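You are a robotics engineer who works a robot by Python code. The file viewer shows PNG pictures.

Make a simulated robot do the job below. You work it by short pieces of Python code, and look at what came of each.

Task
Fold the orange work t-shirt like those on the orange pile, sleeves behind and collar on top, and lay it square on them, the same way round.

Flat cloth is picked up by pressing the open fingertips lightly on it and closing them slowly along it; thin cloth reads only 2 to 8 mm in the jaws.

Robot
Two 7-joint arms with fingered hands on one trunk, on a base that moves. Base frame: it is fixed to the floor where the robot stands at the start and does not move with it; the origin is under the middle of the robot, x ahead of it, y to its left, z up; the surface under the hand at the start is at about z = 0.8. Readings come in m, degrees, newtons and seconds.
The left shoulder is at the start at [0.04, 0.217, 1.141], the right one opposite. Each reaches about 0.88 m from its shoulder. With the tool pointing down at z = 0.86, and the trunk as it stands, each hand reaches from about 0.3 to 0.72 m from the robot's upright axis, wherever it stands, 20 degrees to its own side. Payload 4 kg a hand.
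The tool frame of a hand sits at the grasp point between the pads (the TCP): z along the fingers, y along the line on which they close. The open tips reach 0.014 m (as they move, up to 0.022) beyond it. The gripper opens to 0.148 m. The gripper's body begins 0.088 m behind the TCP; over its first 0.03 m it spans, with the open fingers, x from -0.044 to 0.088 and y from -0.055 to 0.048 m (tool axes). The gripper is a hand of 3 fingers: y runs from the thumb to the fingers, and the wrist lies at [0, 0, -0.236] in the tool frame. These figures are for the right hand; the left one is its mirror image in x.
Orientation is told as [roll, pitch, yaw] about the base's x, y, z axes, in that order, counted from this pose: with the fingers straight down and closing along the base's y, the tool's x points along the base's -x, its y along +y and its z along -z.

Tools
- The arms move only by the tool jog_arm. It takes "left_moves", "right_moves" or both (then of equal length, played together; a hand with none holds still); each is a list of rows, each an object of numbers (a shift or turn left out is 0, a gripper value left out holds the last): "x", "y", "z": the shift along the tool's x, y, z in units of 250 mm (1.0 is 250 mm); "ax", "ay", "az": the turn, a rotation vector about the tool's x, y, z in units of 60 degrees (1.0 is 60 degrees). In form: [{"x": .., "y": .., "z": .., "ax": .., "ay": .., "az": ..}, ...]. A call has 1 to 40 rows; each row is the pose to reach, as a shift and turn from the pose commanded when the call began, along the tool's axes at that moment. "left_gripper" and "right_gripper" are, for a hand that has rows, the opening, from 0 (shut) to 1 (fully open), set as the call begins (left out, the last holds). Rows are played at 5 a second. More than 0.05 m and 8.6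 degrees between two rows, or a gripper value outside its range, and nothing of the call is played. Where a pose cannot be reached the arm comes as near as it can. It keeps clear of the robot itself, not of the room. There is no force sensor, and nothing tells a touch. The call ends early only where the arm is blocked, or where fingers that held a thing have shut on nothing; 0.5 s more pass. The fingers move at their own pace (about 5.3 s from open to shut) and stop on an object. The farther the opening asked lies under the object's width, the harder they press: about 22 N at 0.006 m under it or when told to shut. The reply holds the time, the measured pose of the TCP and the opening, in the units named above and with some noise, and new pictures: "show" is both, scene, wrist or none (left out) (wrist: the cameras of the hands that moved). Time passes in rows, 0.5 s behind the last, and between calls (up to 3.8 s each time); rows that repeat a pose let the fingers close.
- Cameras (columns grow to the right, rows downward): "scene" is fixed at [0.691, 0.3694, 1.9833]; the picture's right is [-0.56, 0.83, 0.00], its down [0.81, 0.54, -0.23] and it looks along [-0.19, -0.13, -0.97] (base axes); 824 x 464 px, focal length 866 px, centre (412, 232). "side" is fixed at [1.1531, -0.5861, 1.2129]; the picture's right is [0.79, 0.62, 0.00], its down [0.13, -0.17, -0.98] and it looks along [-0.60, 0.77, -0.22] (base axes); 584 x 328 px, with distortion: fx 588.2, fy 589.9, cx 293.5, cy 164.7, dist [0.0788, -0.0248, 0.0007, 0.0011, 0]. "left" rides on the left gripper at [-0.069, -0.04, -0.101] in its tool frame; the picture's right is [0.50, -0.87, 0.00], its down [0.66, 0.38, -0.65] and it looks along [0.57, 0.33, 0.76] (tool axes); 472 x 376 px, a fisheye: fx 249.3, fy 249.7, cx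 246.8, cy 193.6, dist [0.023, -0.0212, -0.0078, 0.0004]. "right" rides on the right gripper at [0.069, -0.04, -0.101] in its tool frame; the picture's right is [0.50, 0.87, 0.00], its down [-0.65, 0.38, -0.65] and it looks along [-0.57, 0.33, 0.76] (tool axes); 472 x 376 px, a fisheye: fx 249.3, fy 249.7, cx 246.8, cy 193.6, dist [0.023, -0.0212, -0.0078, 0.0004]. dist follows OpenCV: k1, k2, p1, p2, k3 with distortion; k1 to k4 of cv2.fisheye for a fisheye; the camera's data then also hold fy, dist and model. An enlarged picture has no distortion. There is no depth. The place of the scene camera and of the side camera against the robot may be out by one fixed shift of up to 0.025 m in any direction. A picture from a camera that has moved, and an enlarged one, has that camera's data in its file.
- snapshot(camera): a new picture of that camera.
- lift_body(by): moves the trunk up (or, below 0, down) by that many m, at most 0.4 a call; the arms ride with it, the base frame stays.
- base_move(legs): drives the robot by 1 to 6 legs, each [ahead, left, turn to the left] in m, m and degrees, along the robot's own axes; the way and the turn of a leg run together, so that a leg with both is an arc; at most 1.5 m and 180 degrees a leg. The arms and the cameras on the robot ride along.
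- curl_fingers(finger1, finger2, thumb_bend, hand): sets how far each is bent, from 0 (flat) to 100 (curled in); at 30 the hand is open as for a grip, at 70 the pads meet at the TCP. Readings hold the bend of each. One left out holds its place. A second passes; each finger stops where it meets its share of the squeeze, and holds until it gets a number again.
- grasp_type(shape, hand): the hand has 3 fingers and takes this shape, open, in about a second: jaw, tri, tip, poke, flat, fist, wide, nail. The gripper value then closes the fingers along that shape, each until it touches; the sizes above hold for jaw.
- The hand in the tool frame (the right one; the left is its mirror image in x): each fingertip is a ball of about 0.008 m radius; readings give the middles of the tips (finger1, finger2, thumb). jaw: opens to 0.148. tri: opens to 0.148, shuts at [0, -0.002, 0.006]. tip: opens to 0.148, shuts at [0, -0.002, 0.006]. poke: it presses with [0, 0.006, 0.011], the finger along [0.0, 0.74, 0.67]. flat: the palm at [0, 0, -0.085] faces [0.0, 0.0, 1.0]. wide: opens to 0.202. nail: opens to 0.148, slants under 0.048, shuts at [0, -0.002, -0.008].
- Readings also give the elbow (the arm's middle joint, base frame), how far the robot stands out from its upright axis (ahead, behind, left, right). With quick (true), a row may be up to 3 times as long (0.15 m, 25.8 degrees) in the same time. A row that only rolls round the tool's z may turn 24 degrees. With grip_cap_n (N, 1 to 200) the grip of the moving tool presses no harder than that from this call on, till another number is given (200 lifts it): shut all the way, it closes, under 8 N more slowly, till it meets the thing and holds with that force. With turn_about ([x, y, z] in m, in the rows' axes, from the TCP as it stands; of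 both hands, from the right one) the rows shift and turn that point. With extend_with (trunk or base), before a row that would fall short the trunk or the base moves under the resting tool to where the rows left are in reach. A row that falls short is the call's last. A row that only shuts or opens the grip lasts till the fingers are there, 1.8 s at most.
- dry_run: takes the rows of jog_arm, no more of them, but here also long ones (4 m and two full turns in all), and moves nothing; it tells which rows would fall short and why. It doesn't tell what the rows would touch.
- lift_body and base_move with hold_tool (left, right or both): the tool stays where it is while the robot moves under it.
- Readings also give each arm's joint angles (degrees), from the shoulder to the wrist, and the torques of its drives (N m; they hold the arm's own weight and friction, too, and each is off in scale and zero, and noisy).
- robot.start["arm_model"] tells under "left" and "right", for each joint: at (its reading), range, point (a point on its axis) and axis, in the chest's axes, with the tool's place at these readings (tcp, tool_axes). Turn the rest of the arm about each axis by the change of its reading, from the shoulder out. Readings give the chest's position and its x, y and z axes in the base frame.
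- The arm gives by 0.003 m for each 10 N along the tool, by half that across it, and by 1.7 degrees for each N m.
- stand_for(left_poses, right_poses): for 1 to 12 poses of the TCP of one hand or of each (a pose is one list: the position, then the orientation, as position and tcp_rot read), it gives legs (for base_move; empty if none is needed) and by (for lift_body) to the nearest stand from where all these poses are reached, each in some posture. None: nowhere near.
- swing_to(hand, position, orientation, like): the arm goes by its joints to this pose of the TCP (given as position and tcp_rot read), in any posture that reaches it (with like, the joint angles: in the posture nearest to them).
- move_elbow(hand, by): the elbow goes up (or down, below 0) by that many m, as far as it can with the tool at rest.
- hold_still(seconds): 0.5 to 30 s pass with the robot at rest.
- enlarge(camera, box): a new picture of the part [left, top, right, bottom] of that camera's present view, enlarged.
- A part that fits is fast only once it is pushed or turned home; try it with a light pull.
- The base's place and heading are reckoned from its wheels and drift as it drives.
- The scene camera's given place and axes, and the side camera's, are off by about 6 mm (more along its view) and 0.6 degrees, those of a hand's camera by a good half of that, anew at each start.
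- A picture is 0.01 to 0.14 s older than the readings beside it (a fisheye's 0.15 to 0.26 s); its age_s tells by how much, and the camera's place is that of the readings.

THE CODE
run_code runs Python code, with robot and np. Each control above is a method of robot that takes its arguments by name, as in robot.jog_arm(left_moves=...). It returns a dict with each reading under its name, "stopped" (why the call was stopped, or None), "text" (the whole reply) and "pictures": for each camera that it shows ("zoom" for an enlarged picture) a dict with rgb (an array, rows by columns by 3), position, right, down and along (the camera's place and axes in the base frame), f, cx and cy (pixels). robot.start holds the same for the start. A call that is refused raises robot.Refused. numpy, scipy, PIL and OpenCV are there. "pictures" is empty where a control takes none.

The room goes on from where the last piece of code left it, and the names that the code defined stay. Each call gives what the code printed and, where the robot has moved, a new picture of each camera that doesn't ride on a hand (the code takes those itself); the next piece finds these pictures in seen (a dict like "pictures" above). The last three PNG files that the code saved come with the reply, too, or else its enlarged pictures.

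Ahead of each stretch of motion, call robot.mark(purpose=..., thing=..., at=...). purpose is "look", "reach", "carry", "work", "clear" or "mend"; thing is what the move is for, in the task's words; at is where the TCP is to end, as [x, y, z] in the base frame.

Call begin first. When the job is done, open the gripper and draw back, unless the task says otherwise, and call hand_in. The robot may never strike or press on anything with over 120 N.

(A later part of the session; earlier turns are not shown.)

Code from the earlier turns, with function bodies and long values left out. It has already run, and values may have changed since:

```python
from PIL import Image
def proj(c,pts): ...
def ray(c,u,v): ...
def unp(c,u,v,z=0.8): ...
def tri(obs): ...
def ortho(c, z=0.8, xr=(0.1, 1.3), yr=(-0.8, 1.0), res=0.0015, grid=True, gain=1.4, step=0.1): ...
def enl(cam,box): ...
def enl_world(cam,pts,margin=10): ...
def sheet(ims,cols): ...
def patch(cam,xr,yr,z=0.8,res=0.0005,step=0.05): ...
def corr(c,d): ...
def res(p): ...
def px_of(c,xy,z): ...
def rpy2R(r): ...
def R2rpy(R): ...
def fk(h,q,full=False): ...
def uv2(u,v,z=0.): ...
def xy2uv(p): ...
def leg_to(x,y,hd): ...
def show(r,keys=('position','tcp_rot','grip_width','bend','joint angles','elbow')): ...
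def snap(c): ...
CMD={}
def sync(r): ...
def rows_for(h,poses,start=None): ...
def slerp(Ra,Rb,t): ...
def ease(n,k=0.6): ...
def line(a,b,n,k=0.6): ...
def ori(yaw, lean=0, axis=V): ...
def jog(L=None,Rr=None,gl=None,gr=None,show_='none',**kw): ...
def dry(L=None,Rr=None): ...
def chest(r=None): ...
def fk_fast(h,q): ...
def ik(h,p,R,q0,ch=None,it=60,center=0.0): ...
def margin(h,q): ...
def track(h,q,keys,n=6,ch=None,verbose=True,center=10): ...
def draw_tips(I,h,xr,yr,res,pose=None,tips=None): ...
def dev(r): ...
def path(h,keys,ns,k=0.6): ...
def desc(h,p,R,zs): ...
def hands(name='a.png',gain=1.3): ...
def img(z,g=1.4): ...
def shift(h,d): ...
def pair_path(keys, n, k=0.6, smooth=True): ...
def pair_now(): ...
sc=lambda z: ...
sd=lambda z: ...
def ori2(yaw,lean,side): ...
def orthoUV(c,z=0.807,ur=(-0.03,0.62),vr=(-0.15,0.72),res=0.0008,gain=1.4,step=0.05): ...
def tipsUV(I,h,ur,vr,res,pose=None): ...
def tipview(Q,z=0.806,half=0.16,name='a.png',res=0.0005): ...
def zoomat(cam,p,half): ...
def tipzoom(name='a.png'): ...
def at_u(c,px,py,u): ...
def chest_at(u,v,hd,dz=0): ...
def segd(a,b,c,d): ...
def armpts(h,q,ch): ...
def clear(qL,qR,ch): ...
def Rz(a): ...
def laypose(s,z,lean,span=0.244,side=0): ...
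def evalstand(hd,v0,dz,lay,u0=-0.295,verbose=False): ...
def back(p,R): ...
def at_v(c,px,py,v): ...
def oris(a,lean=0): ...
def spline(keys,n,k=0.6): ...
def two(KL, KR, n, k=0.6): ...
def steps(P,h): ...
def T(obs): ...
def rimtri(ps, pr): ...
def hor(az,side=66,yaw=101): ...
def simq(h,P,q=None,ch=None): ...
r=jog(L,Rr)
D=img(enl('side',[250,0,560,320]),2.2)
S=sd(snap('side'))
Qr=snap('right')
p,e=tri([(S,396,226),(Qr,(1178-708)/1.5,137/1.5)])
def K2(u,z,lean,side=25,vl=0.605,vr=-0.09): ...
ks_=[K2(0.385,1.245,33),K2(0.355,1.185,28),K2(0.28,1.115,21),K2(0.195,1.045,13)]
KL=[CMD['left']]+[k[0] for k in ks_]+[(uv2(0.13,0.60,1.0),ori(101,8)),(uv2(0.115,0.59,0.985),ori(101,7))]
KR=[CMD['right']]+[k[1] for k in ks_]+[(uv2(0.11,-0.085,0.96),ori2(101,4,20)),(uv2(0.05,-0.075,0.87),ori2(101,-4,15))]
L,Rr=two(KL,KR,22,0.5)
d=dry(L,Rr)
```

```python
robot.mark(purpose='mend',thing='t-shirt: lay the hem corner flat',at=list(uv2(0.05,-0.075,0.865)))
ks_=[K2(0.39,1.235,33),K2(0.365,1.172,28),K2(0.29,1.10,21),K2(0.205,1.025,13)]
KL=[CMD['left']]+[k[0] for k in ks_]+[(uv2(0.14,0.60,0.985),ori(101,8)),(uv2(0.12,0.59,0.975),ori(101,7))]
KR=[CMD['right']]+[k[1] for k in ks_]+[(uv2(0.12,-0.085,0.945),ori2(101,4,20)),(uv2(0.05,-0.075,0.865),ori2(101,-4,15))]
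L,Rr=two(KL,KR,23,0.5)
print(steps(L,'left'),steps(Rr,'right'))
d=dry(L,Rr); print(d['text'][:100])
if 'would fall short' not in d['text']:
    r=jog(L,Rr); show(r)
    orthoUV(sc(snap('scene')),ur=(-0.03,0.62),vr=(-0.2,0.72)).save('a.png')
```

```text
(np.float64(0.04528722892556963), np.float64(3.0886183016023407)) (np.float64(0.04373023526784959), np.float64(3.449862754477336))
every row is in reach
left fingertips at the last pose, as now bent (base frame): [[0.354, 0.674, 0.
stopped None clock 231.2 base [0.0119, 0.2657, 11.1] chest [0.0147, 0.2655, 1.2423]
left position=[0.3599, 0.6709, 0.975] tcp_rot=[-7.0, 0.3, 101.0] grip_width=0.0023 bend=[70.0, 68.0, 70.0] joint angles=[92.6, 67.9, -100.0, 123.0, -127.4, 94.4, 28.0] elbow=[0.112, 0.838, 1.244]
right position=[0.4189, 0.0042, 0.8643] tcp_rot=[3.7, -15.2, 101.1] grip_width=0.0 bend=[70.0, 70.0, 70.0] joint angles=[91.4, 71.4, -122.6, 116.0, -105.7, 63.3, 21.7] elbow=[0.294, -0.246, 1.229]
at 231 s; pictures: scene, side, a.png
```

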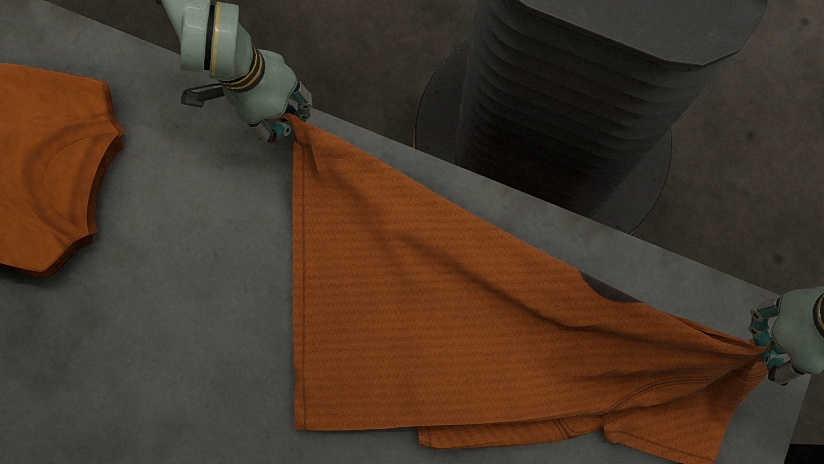

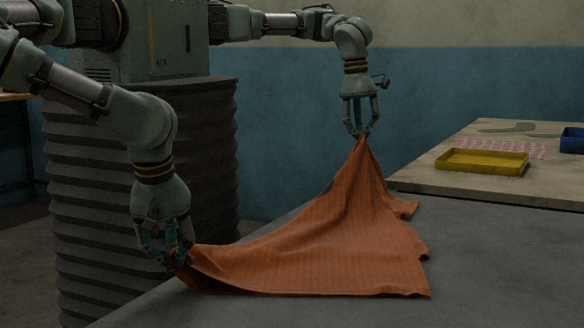

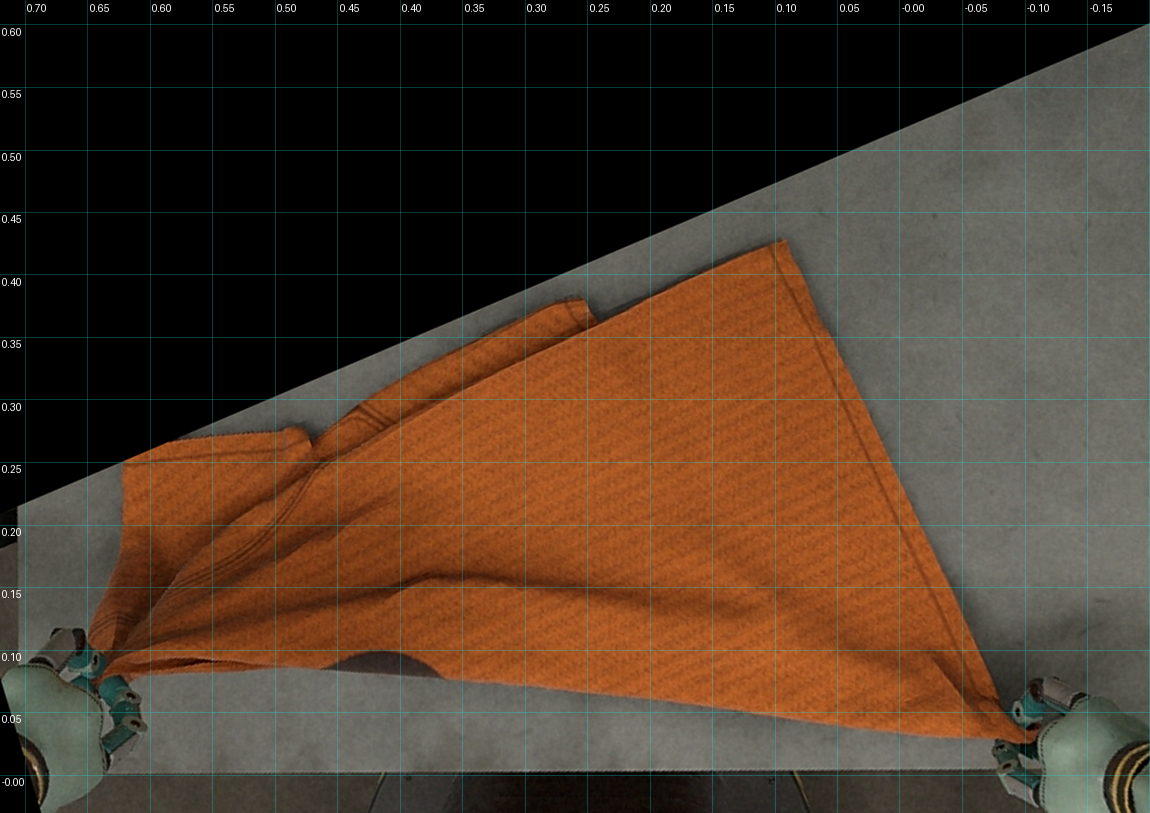

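```python
z=enl('scene',[250,330,490,464]); img(z,2.0).save('a.png')
z2=enl('side',[340,250,450,310]); img(z2,2.4).resize((1168,654),Image.LANCZOS).save('b.png')
Qr=snap('right'); img(Qr,1.5).resize((1180,940),Image.LANCZOS).save('c.png')
```

```text
at 231 s; pictures: a.png, b.png, c.png
```

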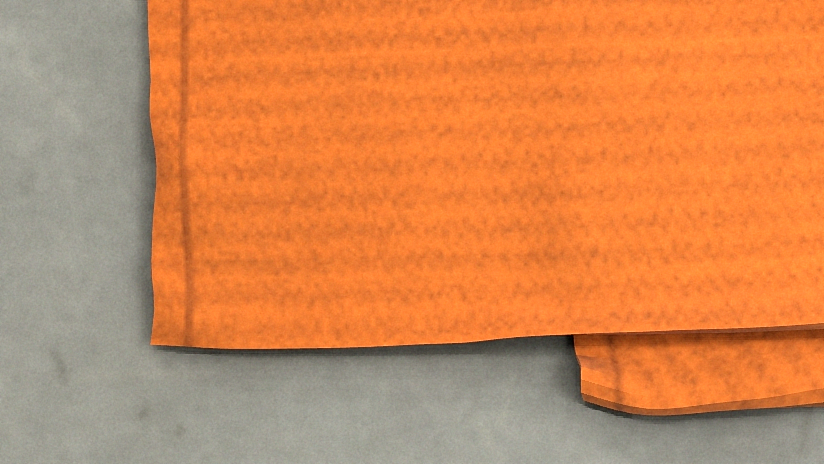

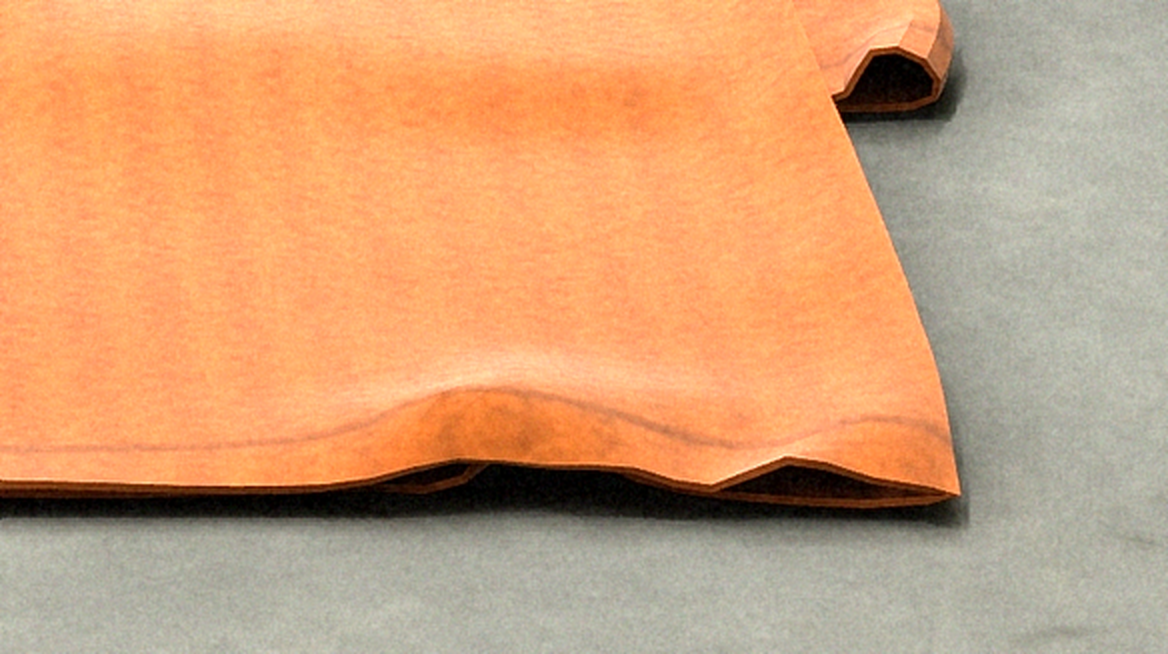

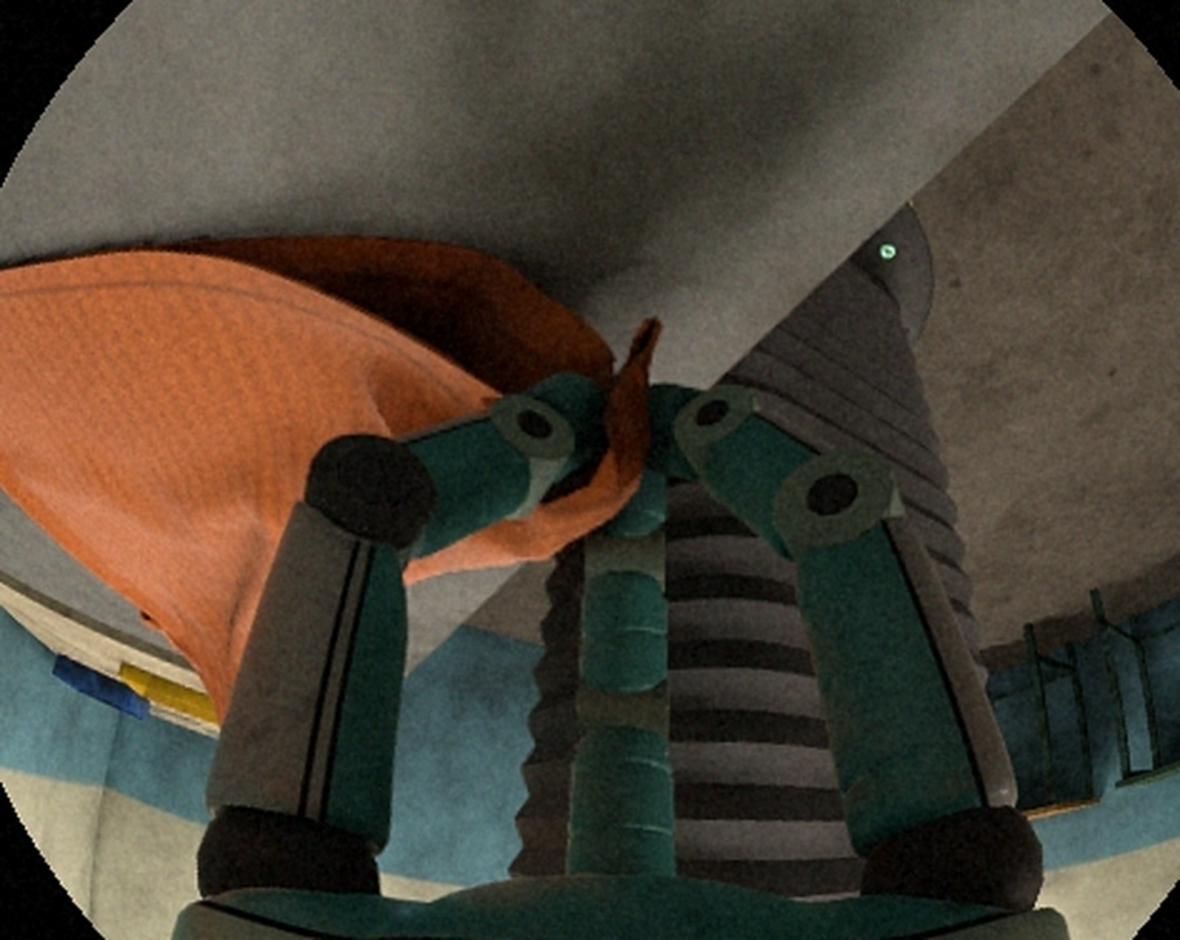

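```python
n_=np.array([-0.434,0.901]); Tuv=np.array([0.330,0.043])+0.005*n_
robot.mark(purpose='reach',thing='hem of the t-shirt on the side fold line',at=list(uv2(*Tuv,0.8143)))
P1_=[CMD['right']]*3+spline([CMD['right'],(uv2(0.055,-0.10,0.885),ori2(104,-3,13)),(uv2(0.10,-0.095,0.93),ori2(115,0,9)),(uv2(0.24,-0.01,0.925),ori2(142,0,3)),(uv2(*Tuv,0.865),ori(156.7))],17,0.5)
print(steps(P1_,'right'))
d=dry(None,P1_); print(d['text'][:100])
if 'would fall short' not in d['text']:
    r=jog(None,P1_,gr=0.38); show(r)
    Qr=snap('right')
    A=tipsUV(orthoUV(Qr,z=0.806,ur=(0.20,0.48),vr=(-0.06,0.22),res=0.0004),'right',(0.20,0.48),(-0.06,0.22),0.0004)
    A.save('a.png')
```

```text
(np.float64(0.03450279636241554), np.float64(5.661494079374894))
every row is in reach
right fingertips at the last pose, as now bent (base frame): [[0.672, 0.171, 0
stopped None clock 236.5 base [0.0119, 0.2657, 11.1] chest [0.0153, 0.2664, 1.239]
left position=[0.3597, 0.6711, 0.9748] tcp_rot=[-7.0, 0.4, 101.0] grip_width=0.0023 bend=[70.0, 68.0, 70.0] joint angles=[93.1, 68.0, -99.9, 123.3, -127.2, 94.9, 27.9] elbow=[0.111, 0.838, 1.242]
right position=[0.669, 0.1782, 0.865] tcp_rot=[0.1, 0.1, 156.6] grip_width=0.0581 bend=[55.0, 55.0, 54.0] joint angles=[87.4, 20.0, -117.8, 54.0, -96.2, 77.4, -46.4] elbow=[0.456, 0.028, 1.209]
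at 237 s; pictures: scene, side, a.png
```

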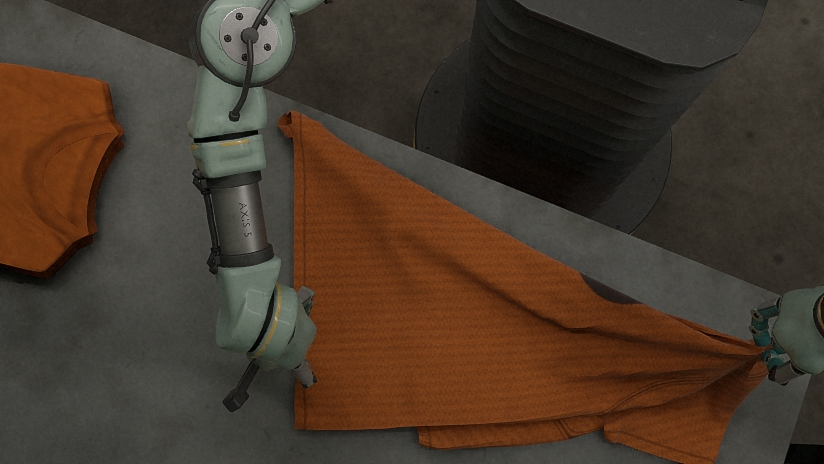

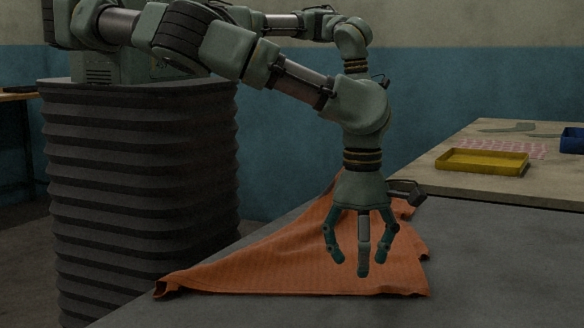

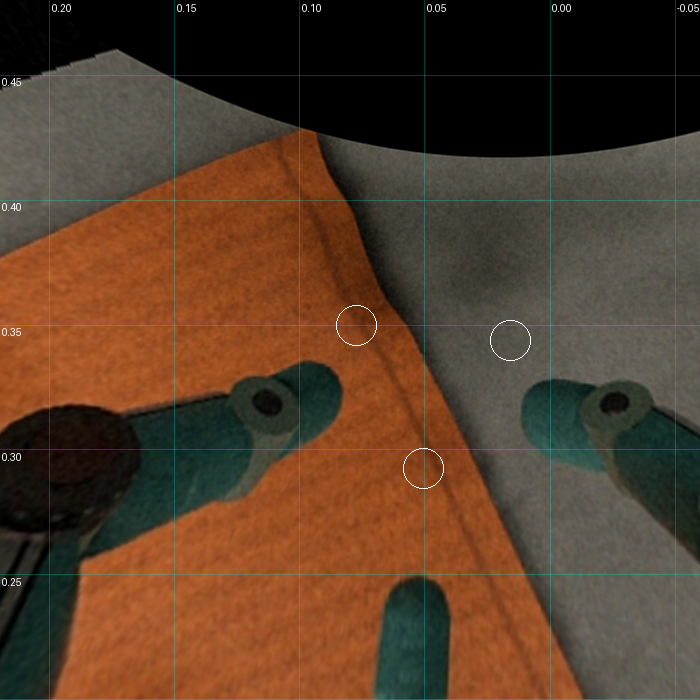

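```python
Tuv=np.array([0.3295,0.054]); R=ori(156.7)
P=desc('right',uv2(*Tuv,0),R,[0.855,0.841,0.829,0.821,0.8165,0.8143])
r=jog(None,P); dev(r)
e=Tuv+0.014*n_
P=line(CMD['right'],(uv2(*e,0.8143),R),10,0.3); P=P+[P[-1]]*3
r=jog(None,P,gr=0.0); dev(r)
sheet([img(enl('right',[170,90,320,240]),1.8).resize((600,600),Image.LANCZOS),img(enl('side',[320,245,430,307]),2.2).resize((1000,560),Image.LANCZOS)],2).save('a.png')
```

```text
left dev mm [-1.2 -0.  -0.1] rot [-7.0, 0.4, 101.0] w 0.0023 bend [70.0, 68.0, 70.0] tq [11.94, -0.83, 7.18, -0.28, -0.16, 0.0, 0.05] tips [[-0.0049, 0.0062, 0.0052], [0.0109, 0.0061, 0.0045], [-0.0007, -0.0075, 0.0066]]
right dev mm [1.2 0.  1.7] rot [0.0, 0.1, 156.6] w 0.0577 bend [55.0, 55.0, 54.0] tq [20.53, 0.42, 0.92, -2.88, -0.04, -0.23, -0.06] tips [[0.0297, 0.0179, 0.0048], [-0.0317, 0.0179, 0.0053], [0.0, -0.0362, 0.0052]]
left dev mm [-1.1 -0.1 -0.1] rot [-7.0, 0.4, 101.0] w 0.0023 bend [70.0, 68.0, 70.0] tq [12.68, -0.23, 6.89, 0.05, -0.18, -0.01, 0.08] tips [[-0.0049, 0.0062, 0.0052], [0.0109, 0.0061, 0.0045], [-0.0007, -0.0075, 0.0066]]
right dev mm [ 1.2 -0.6  0.9] rot [0.1, 0.3, 156.6] w 0.0133 bend [72.0, 71.0, 67.0] tq [21.03, -0.76, 1.71, -2.09, 0.31, -0.07, -0.07] tips [[0.0053, 0.0024, 0.0031], [-0.0077, 0.0045, 0.0015], [-0.0002, -0.0099, 0.0044]]
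at 241 s; pictures: scene, side, a.png
```

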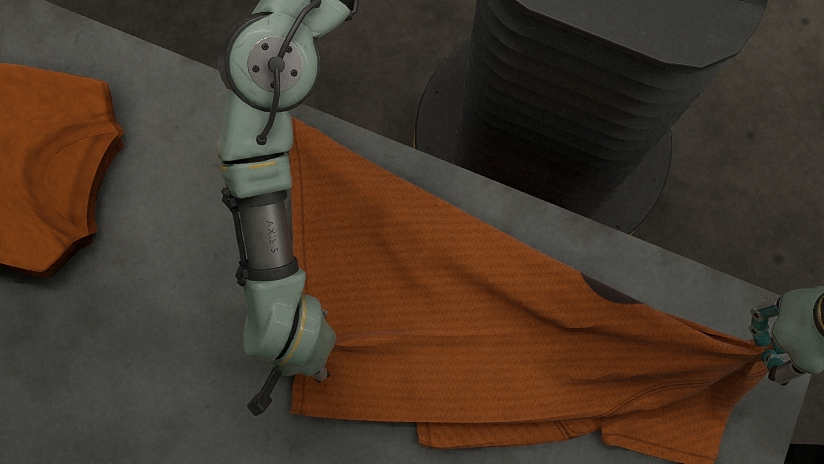

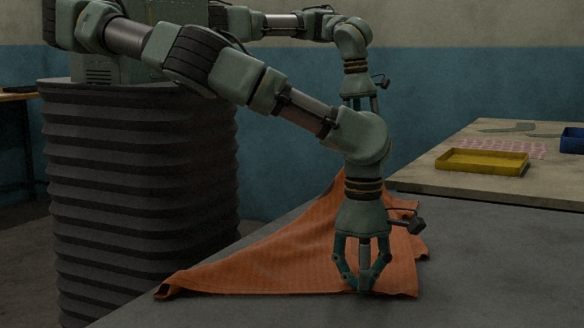

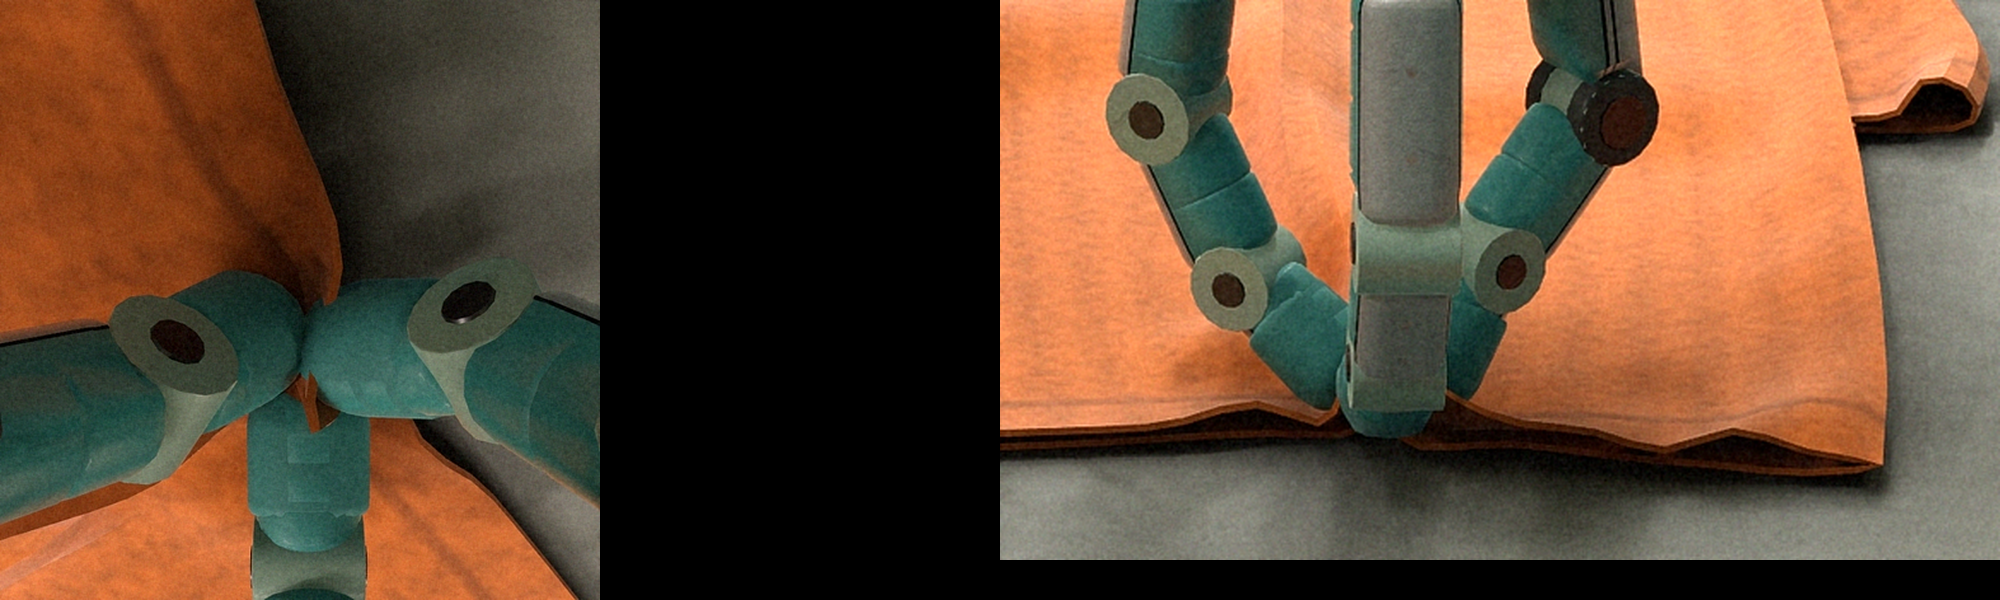

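```python
robot.mark(purpose='work',thing='t-shirt: lift the side fold line',at=list(uv2(0.305,-0.02,1.34)))
e=Tuv+0.014*n_
P=[(uv2(*e,z),ori(156.7)) for z in (0.820,0.832,0.848,0.862)]
r=jog(None,P); dev(r)
img(enl('side',[310,230,440,305]),2.2).resize((1168,654),Image.LANCZOS).save('a.png')
```

```text
left dev mm [-1.  -0.  -0.1] rot [-7.0, 0.4, 101.0] w 0.0023 bend [70.0, 68.0, 70.0] tq [12.52, -0.25, 7.12, 0.15, -0.19, 0.01, 0.06] tips [[-0.0049, 0.0062, 0.0052], [0.0109, 0.0061, 0.0045], [-0.0007, -0.0075, 0.0066]]
right dev mm [ 0.6 -0.2 -0.3] rot [0.1, 0.2, 156.6] w 0.0133 bend [72.0, 71.0, 67.0] tq [23.84, -0.25, 2.44, -2.54, 0.23, -0.03, -0.03] tips [[0.0053, 0.0024, 0.0031], [-0.0087, 0.0041, 0.0027], [-0.0002, -0.0099, 0.0044]]
at 243 s; pictures: scene, side, a.png
```

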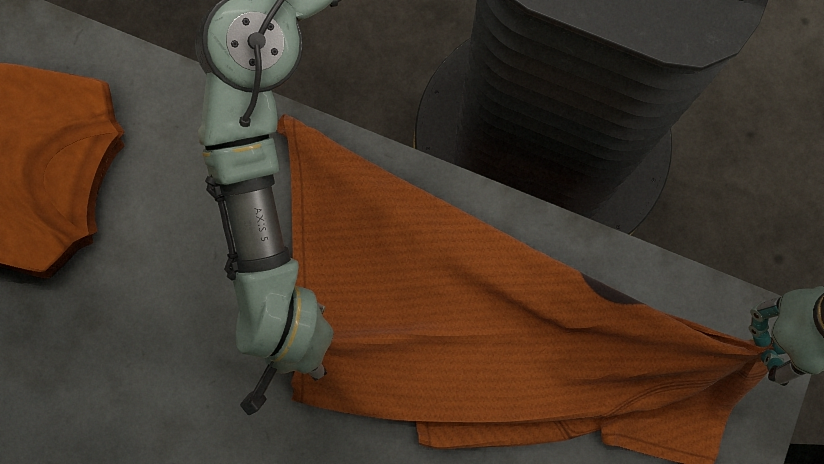

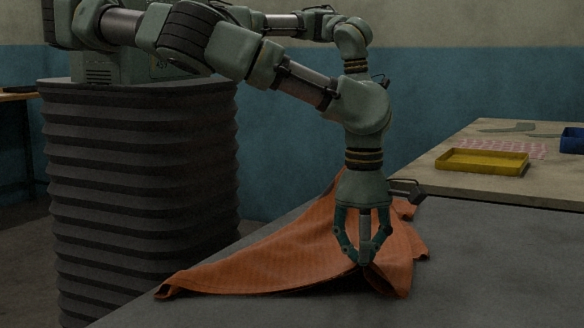

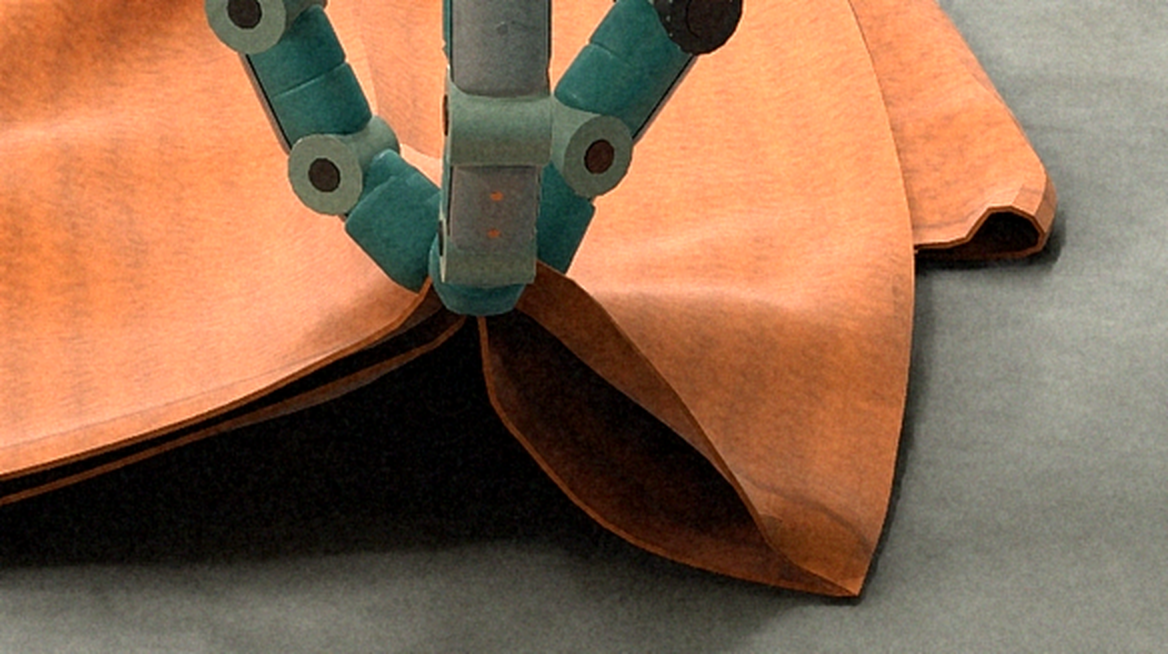

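```python
KL=[CMD['left'],(uv2(0.17,0.59,1.06),ori(94,12)),(uv2(0.235,0.585,1.19),ori(83,19)),(uv2(0.305,0.575,1.345),ori(71,25))]
KR=[CMD['right'],(uv2(0.32,0.035,1.01),ori(150,8)),(uv2(0.312,0.0,1.18),ori(141,17)),(uv2(0.305,-0.025,1.345),ori(131,25))]
L,Rr=two(KL,KR,19,0.6)
print(steps(L,'left'),steps(Rr,'right'),[round(float(np.linalg.norm(a[0]-b[0])),3) for a,b in zip(L,Rr)])
d=dry(L,Rr); print(d['text'][:100])
if 'would fall short' not in d['text']:
    r=jog(L,Rr); dev(r); show(r)
```

```text
(np.float64(0.038686052912433745), np.float64(3.286834892864616)) (np.float64(0.044398133666359245), np.float64(3.2083363348344522)) [0.573, 0.573, 0.573, 0.573, 0.573, 0.574, 0.576, 0.578, 0.582, 0.585, 0.589, 0.591, 0.593, 0.595, 0.597, 0.598, 0.599, 0.599, 0.6]
every row is in reach
left fingertips at the last pose, as now bent (base frame): [[0.542, 0.698, 1.
left dev mm [-1.5 -0.1 -0.3] rot [-21.9, -12.2, 73.5] w 0.0023 bend [70.0, 68.0, 70.0] tq [16.86, -4.36, 6.59, -2.01, -0.26, -0.46, 0.01] tips [[-0.0051, 0.0065, 0.0056], [0.0107, 0.0051, 0.0057], [-0.0007, -0.0075, 0.0066]]
right dev mm [-0.4 -0.2 -0.5] rot [-22.1, 12.1, 128.5] w 0.0129 bend [72.0, 71.0, 67.0] tq [17.72, -7.06, 3.06, -4.47, -0.4, -0.42, -0.02] tips [[0.0053, 0.0024, 0.0031], [-0.0087, 0.0041, 0.0027], [-0.0002, -0.0099, 0.0044]]
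stopped None clock 247.1 base [0.0119, 0.2657, 11.1] chest [0.0153, 0.2659, 1.2418]
left position=[0.5435, 0.6916, 1.3447] tcp_rot=[-21.9, -12.2, 73.5] grip_width=0.0023 bend=[70.0, 68.0, 70.0] joint angles=[129.5, 39.4, -99.6, 68.6, -117.7, 114.9, -39.2] elbow=[0.203, 0.735, 1.429]
right position=[0.6591, 0.1025, 1.3445] tcp_rot=[-22.1, 12.1, 128.5] grip_width=0.0129 bend=[72.0, 71.0, 67.0] joint angles=[137.5, 34.0, -116.6, 69.9, -99.3, 101.3, -31.0] elbow=[0.347, -0.077, 1.466]
at 247 s; pictures: scene, side
```

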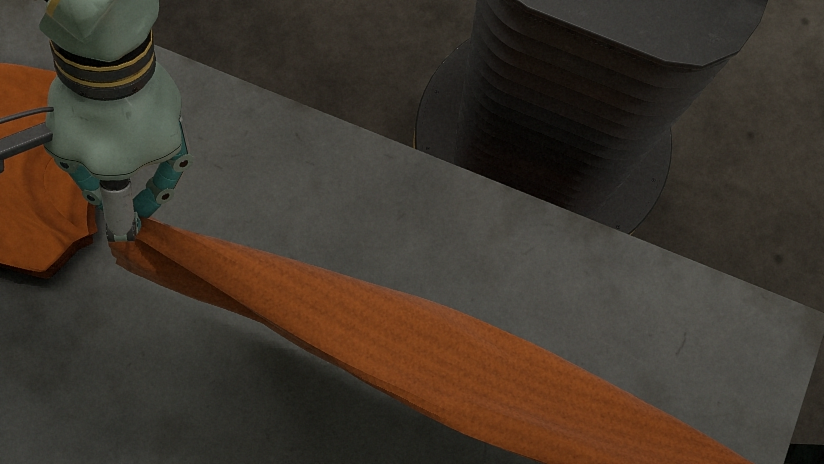

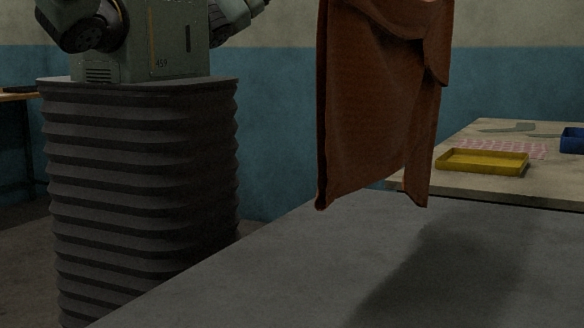

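```python
Q=hands('a.png',1.5)
D=img(enl('side',[250,0,560,320]),2.2); D.resize((D.width*2,D.height*2),Image.LANCZOS).save('b.png')
img(snap('scene'),1.5).save('c.png')
```

```text
at 249 s; pictures: a.png, b.png, c.png
```

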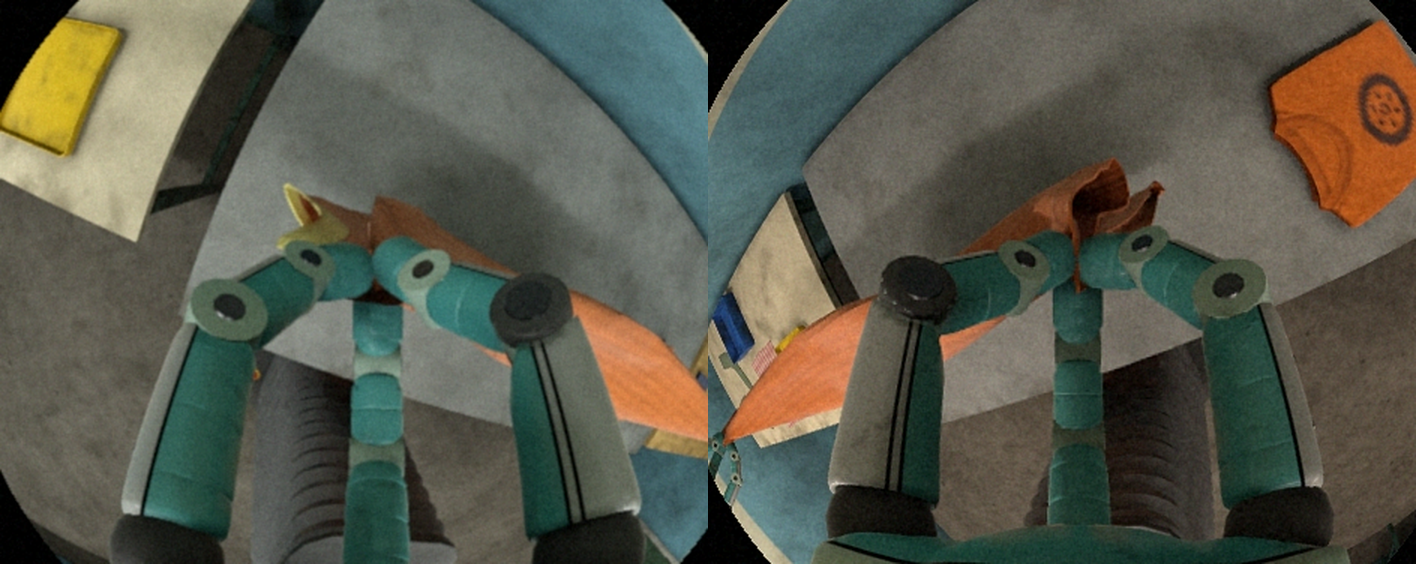

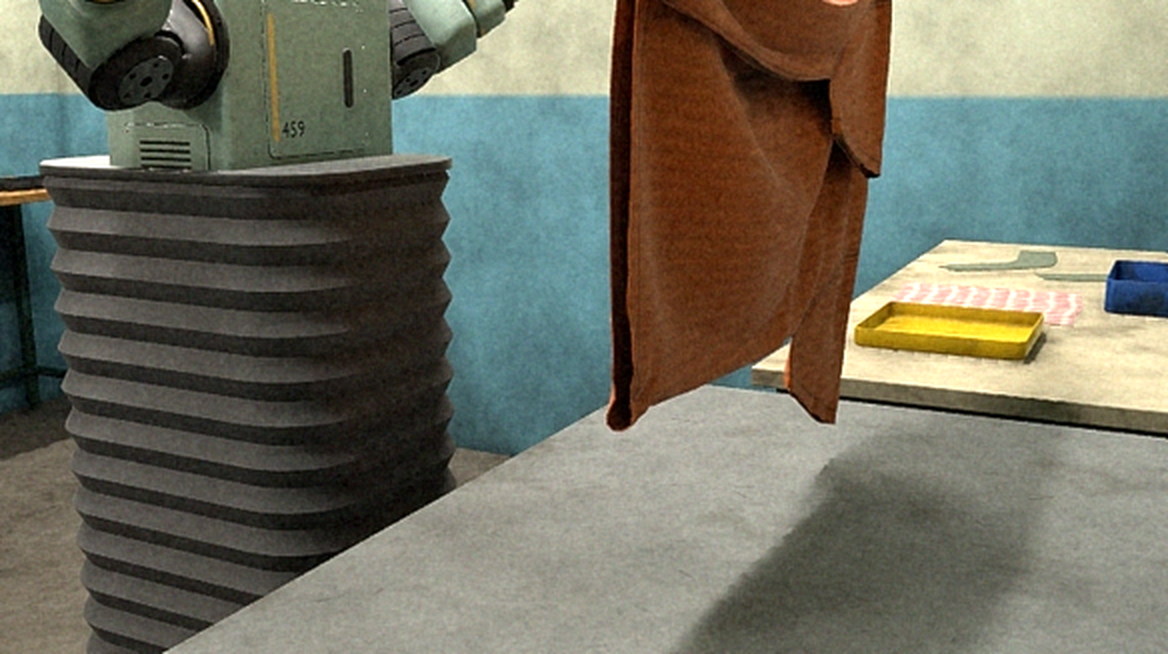

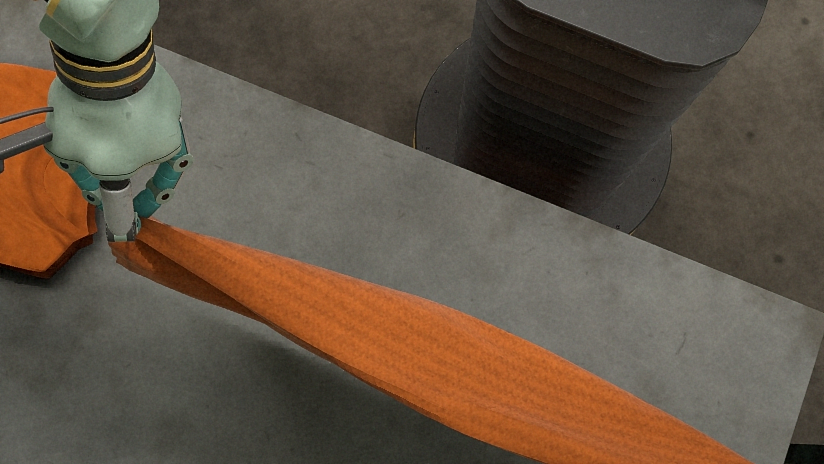

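```python
S=sd(snap('side')); Qr=snap('right'); Ql=snap('left')
p,e=tri([(S,321,209),(Qr,(1160-708)/1.5,184/1.5)]); print('hem corner',np.r_[xy2uv(p),p[2]].round(3),e)
print('sleeve tip',at_u(S,427,207,0.305),at_u(S,412,196,0.305),'held cuff',at_u(S,447,86,0.33),'armpit',at_u(S,424,38,0.335))
VL,VR=0.587,-0.037
def KK(u,z,lean,vl=None,vr=None): return (uv2(u,VL if vl is None else vl,z),ori(71,lean)),(uv2(u,VR if vr is None else vr,z),ori(131,lean))
def zpath(keys,n,k=0.6):
    ks_=[KK(*q) for q in keys]
    return spline([CMD['left']]+[q[0] for q in ks_],n,k),spline([CMD['right']]+[q[1] for q in ks_],n,k)
L,Rr=zpath([(0.288,1.302,22),(0.24,1.265,17),(0.148,1.178,5),(0.04,1.075,-10),(0.118,1.094,-10),(0.20,1.015,-12),(0.245,0.962,-14),(0.287,0.938,-14),(0.308,0.893,-14),(0.343,0.853,-5),(0.384,0.829,5)],38)
d=dry(L,Rr); print(d['text'][:900])
```

```text
hem corner [ 0.306 -0.056  0.976] [np.float64(0.0009493454719251564), np.float64(0.0009493454719250996)]
sleeve tip [0.305 0.529 0.823] [0.305 0.402 0.881] held cuff [0.33  0.558 1.101] armpit [0.335 0.333 1.208]
left hand would fall short: row 34, 35, 36, 37, 38 (row 34: the arm is stretched; short by 0.012 m and 2.0 degrees; the last pose is in reach with the trunk moved by -0.05 m; with extend_with the robot looks for a place from which the rows are in reach)
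right hand would fall short: row 36, 37, 38 (row 36: the arm is stretched; short by 0.009 m and 1.0 degrees; the last pose is in reach with the trunk moved by -0.05 m; with extend_with the robot looks for a place from which the rows are in reach)
left fingertips at the last pose, as now bent (base frame): [[0.616, 0.725, 0.823], [0.612, 0.709, 0.824], [0.628, 0.715, 0.824]]
right fingertips at the last pose, as now bent (base frame): [[0.741, 0.099, 0.827], [0.732, 0.109, 0.825], [0.747, 0.112, 0.826]]
at 249 s; pictures: scene, side
```

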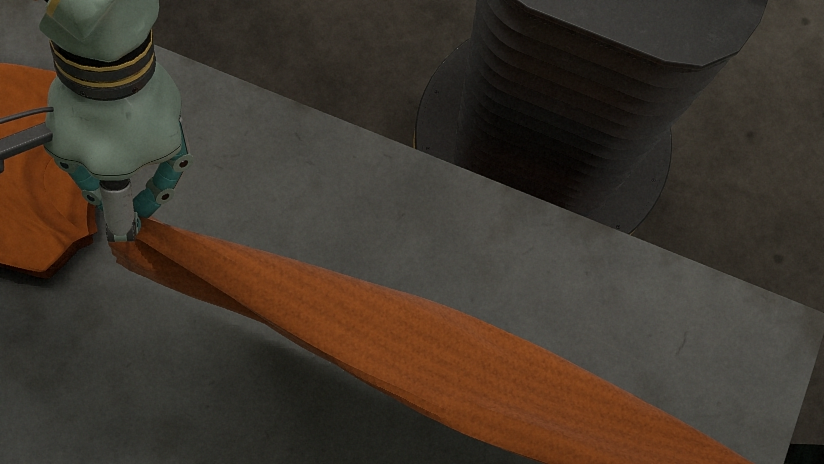

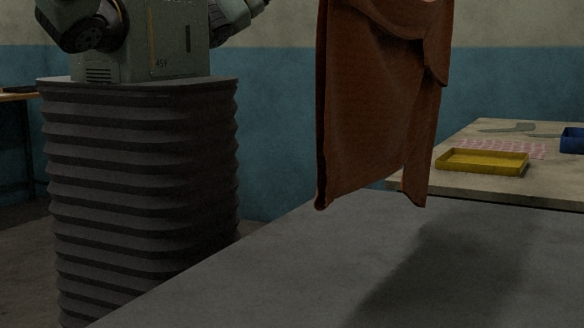

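```python
robot.mark(purpose='work',thing='t-shirt: lay it in a zigzag so both sides fold behind',at=list(uv2(0.362,VR,0.829)))
VL,VR=0.585,-0.035
L,Rr=zpath([(0.299,1.324,24),(0.286,1.302,22)],5,0.4)
r=jog(L,Rr); dev(r)
D=img(enl('side',[250,0,560,320]),2.2); D.resize((D.width*2,D.height*2),Image.LANCZOS).save('b.png')
```

```text
left dev mm [-1.3 -0.3 -0.5] rot [-19.3, -10.8, 73.0] w 0.0023 bend [70.0, 68.0, 70.0] tq [16.74, -4.71, 6.69, -2.06, -0.35, -0.31, 0.04] tips [[-0.0054, 0.0056, 0.0051], [0.0107, 0.0051, 0.0057], [-0.0007, -0.0075, 0.0066]]
right dev mm [-0.2  0.  -0.9] rot [-19.4, 10.7, 129.1] w 0.0129 bend [72.0, 71.0, 67.0] tq [16.82, -6.87, 3.25, -4.5, -0.34, -0.32, -0.04] tips [[0.0053, 0.0024, 0.0031], [-0.0087, 0.0041, 0.0027], [-0.0002, -0.0099, 0.0044]]
at 251 s; pictures: scene, side, b.png
```

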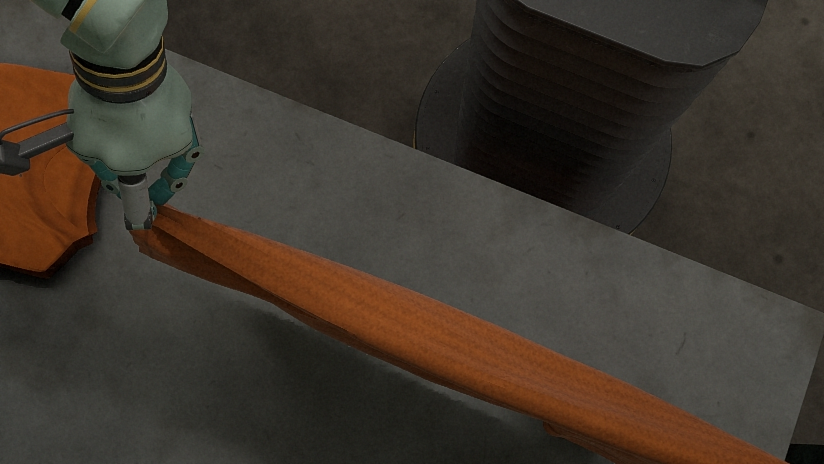

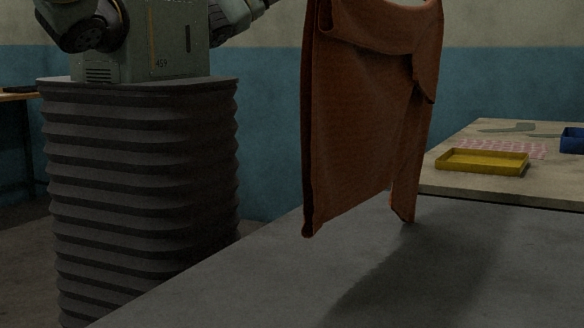

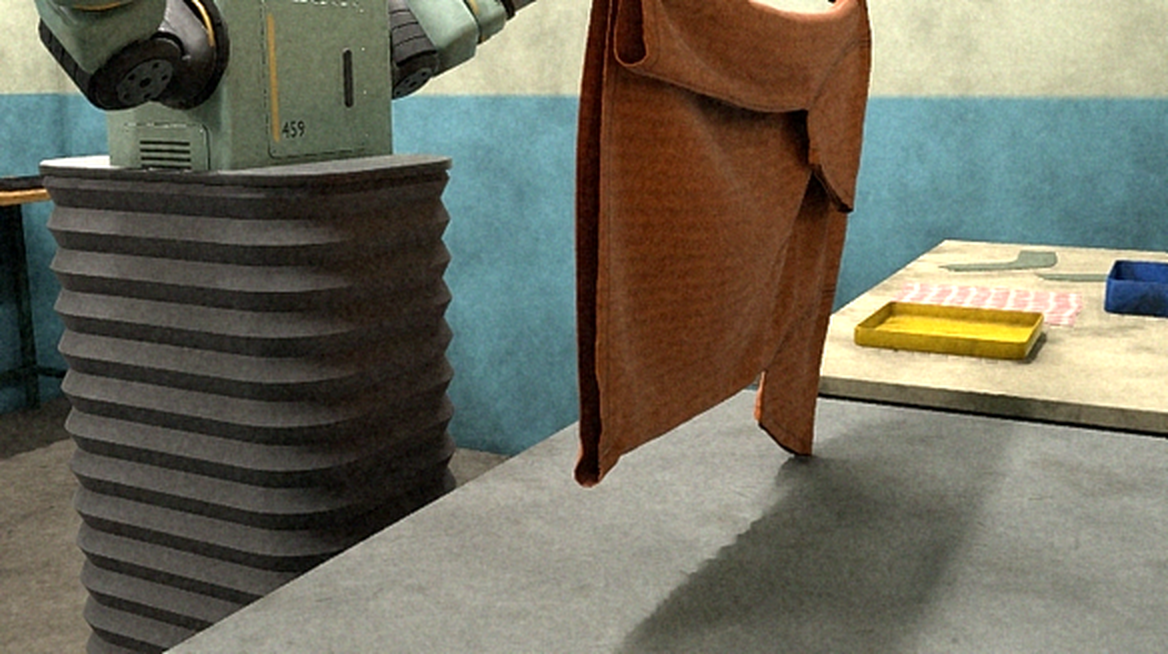

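```python
VL,VR=0.589,-0.039
L,Rr=zpath([(0.24,1.263,17),(0.148,1.175,5),(0.04,1.072,-10)],13,0.5)
print(steps(L,'left'),steps(Rr,'right'))
d=dry(L,Rr); print(d['text'][:100])
if 'would fall short' not in d['text']:
    r=jog(L,Rr); dev(r)
```

```text
(np.float64(0.03880224669919539), np.float64(3.747722493038682)) (np.float64(0.03880224669919535), np.float64(3.747722493038682))
every row is in reach
left fingertips at the last pose, as now bent (base frame): [[0.276, 0.66, 1.0
left dev mm [-1.  -0.6 -0.2] rot [8.6, 4.7, 71.5] w 0.0023 bend [70.0, 68.0, 70.0] tq [11.14, -3.32, 6.5, -0.75, 0.06, 0.26, 0.08] tips [[-0.0054, 0.0056, 0.0051], [0.0115, 0.0056, 0.006], [-0.0007, -0.0075, 0.0066]]
right dev mm [-0.1 -0.5 -0.5] rot [8.4, -4.9, 130.8] w 0.0129 bend [72.0, 71.0, 67.0] tq [11.87, -7.75, 2.83, -2.37, 0.33, 0.35, 0.0] tips [[0.0053, 0.0024, 0.0031], [-0.0083, 0.0028, 0.0015], [-0.0002, -0.0099, 0.0044]]
at 255 s; pictures: scene, side
```

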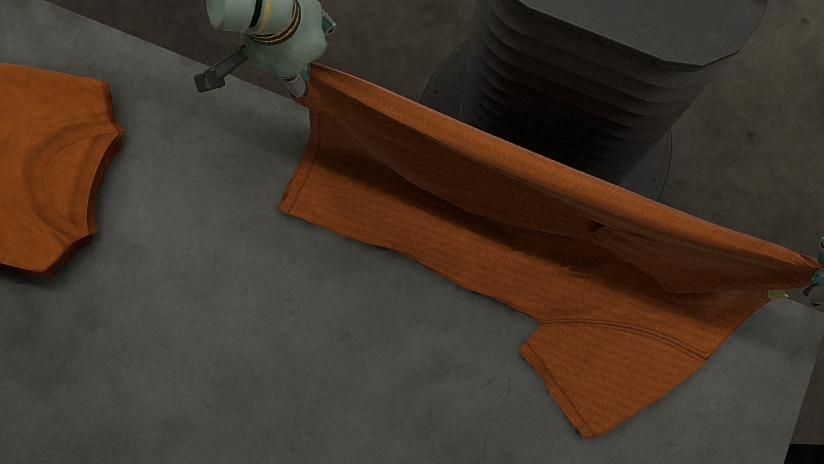

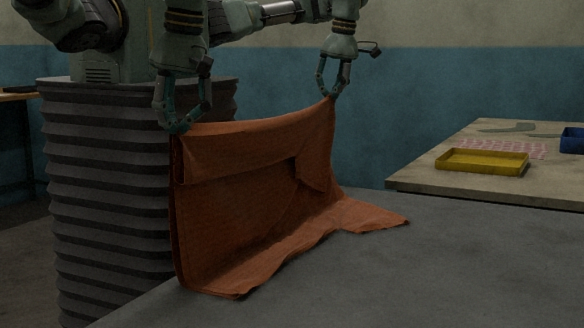

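```python
orthoUV(sc(snap('scene')),ur=(-0.08,0.45),vr=(-0.2,0.72),gain=1.6).save('a.png')
D=img(enl('side',[100,60,500,328]),2.2); D.resize((D.width*2,D.height*2),Image.LANCZOS).save('b.png')
```

```text
at 256 s; pictures: a.png, b.png
```

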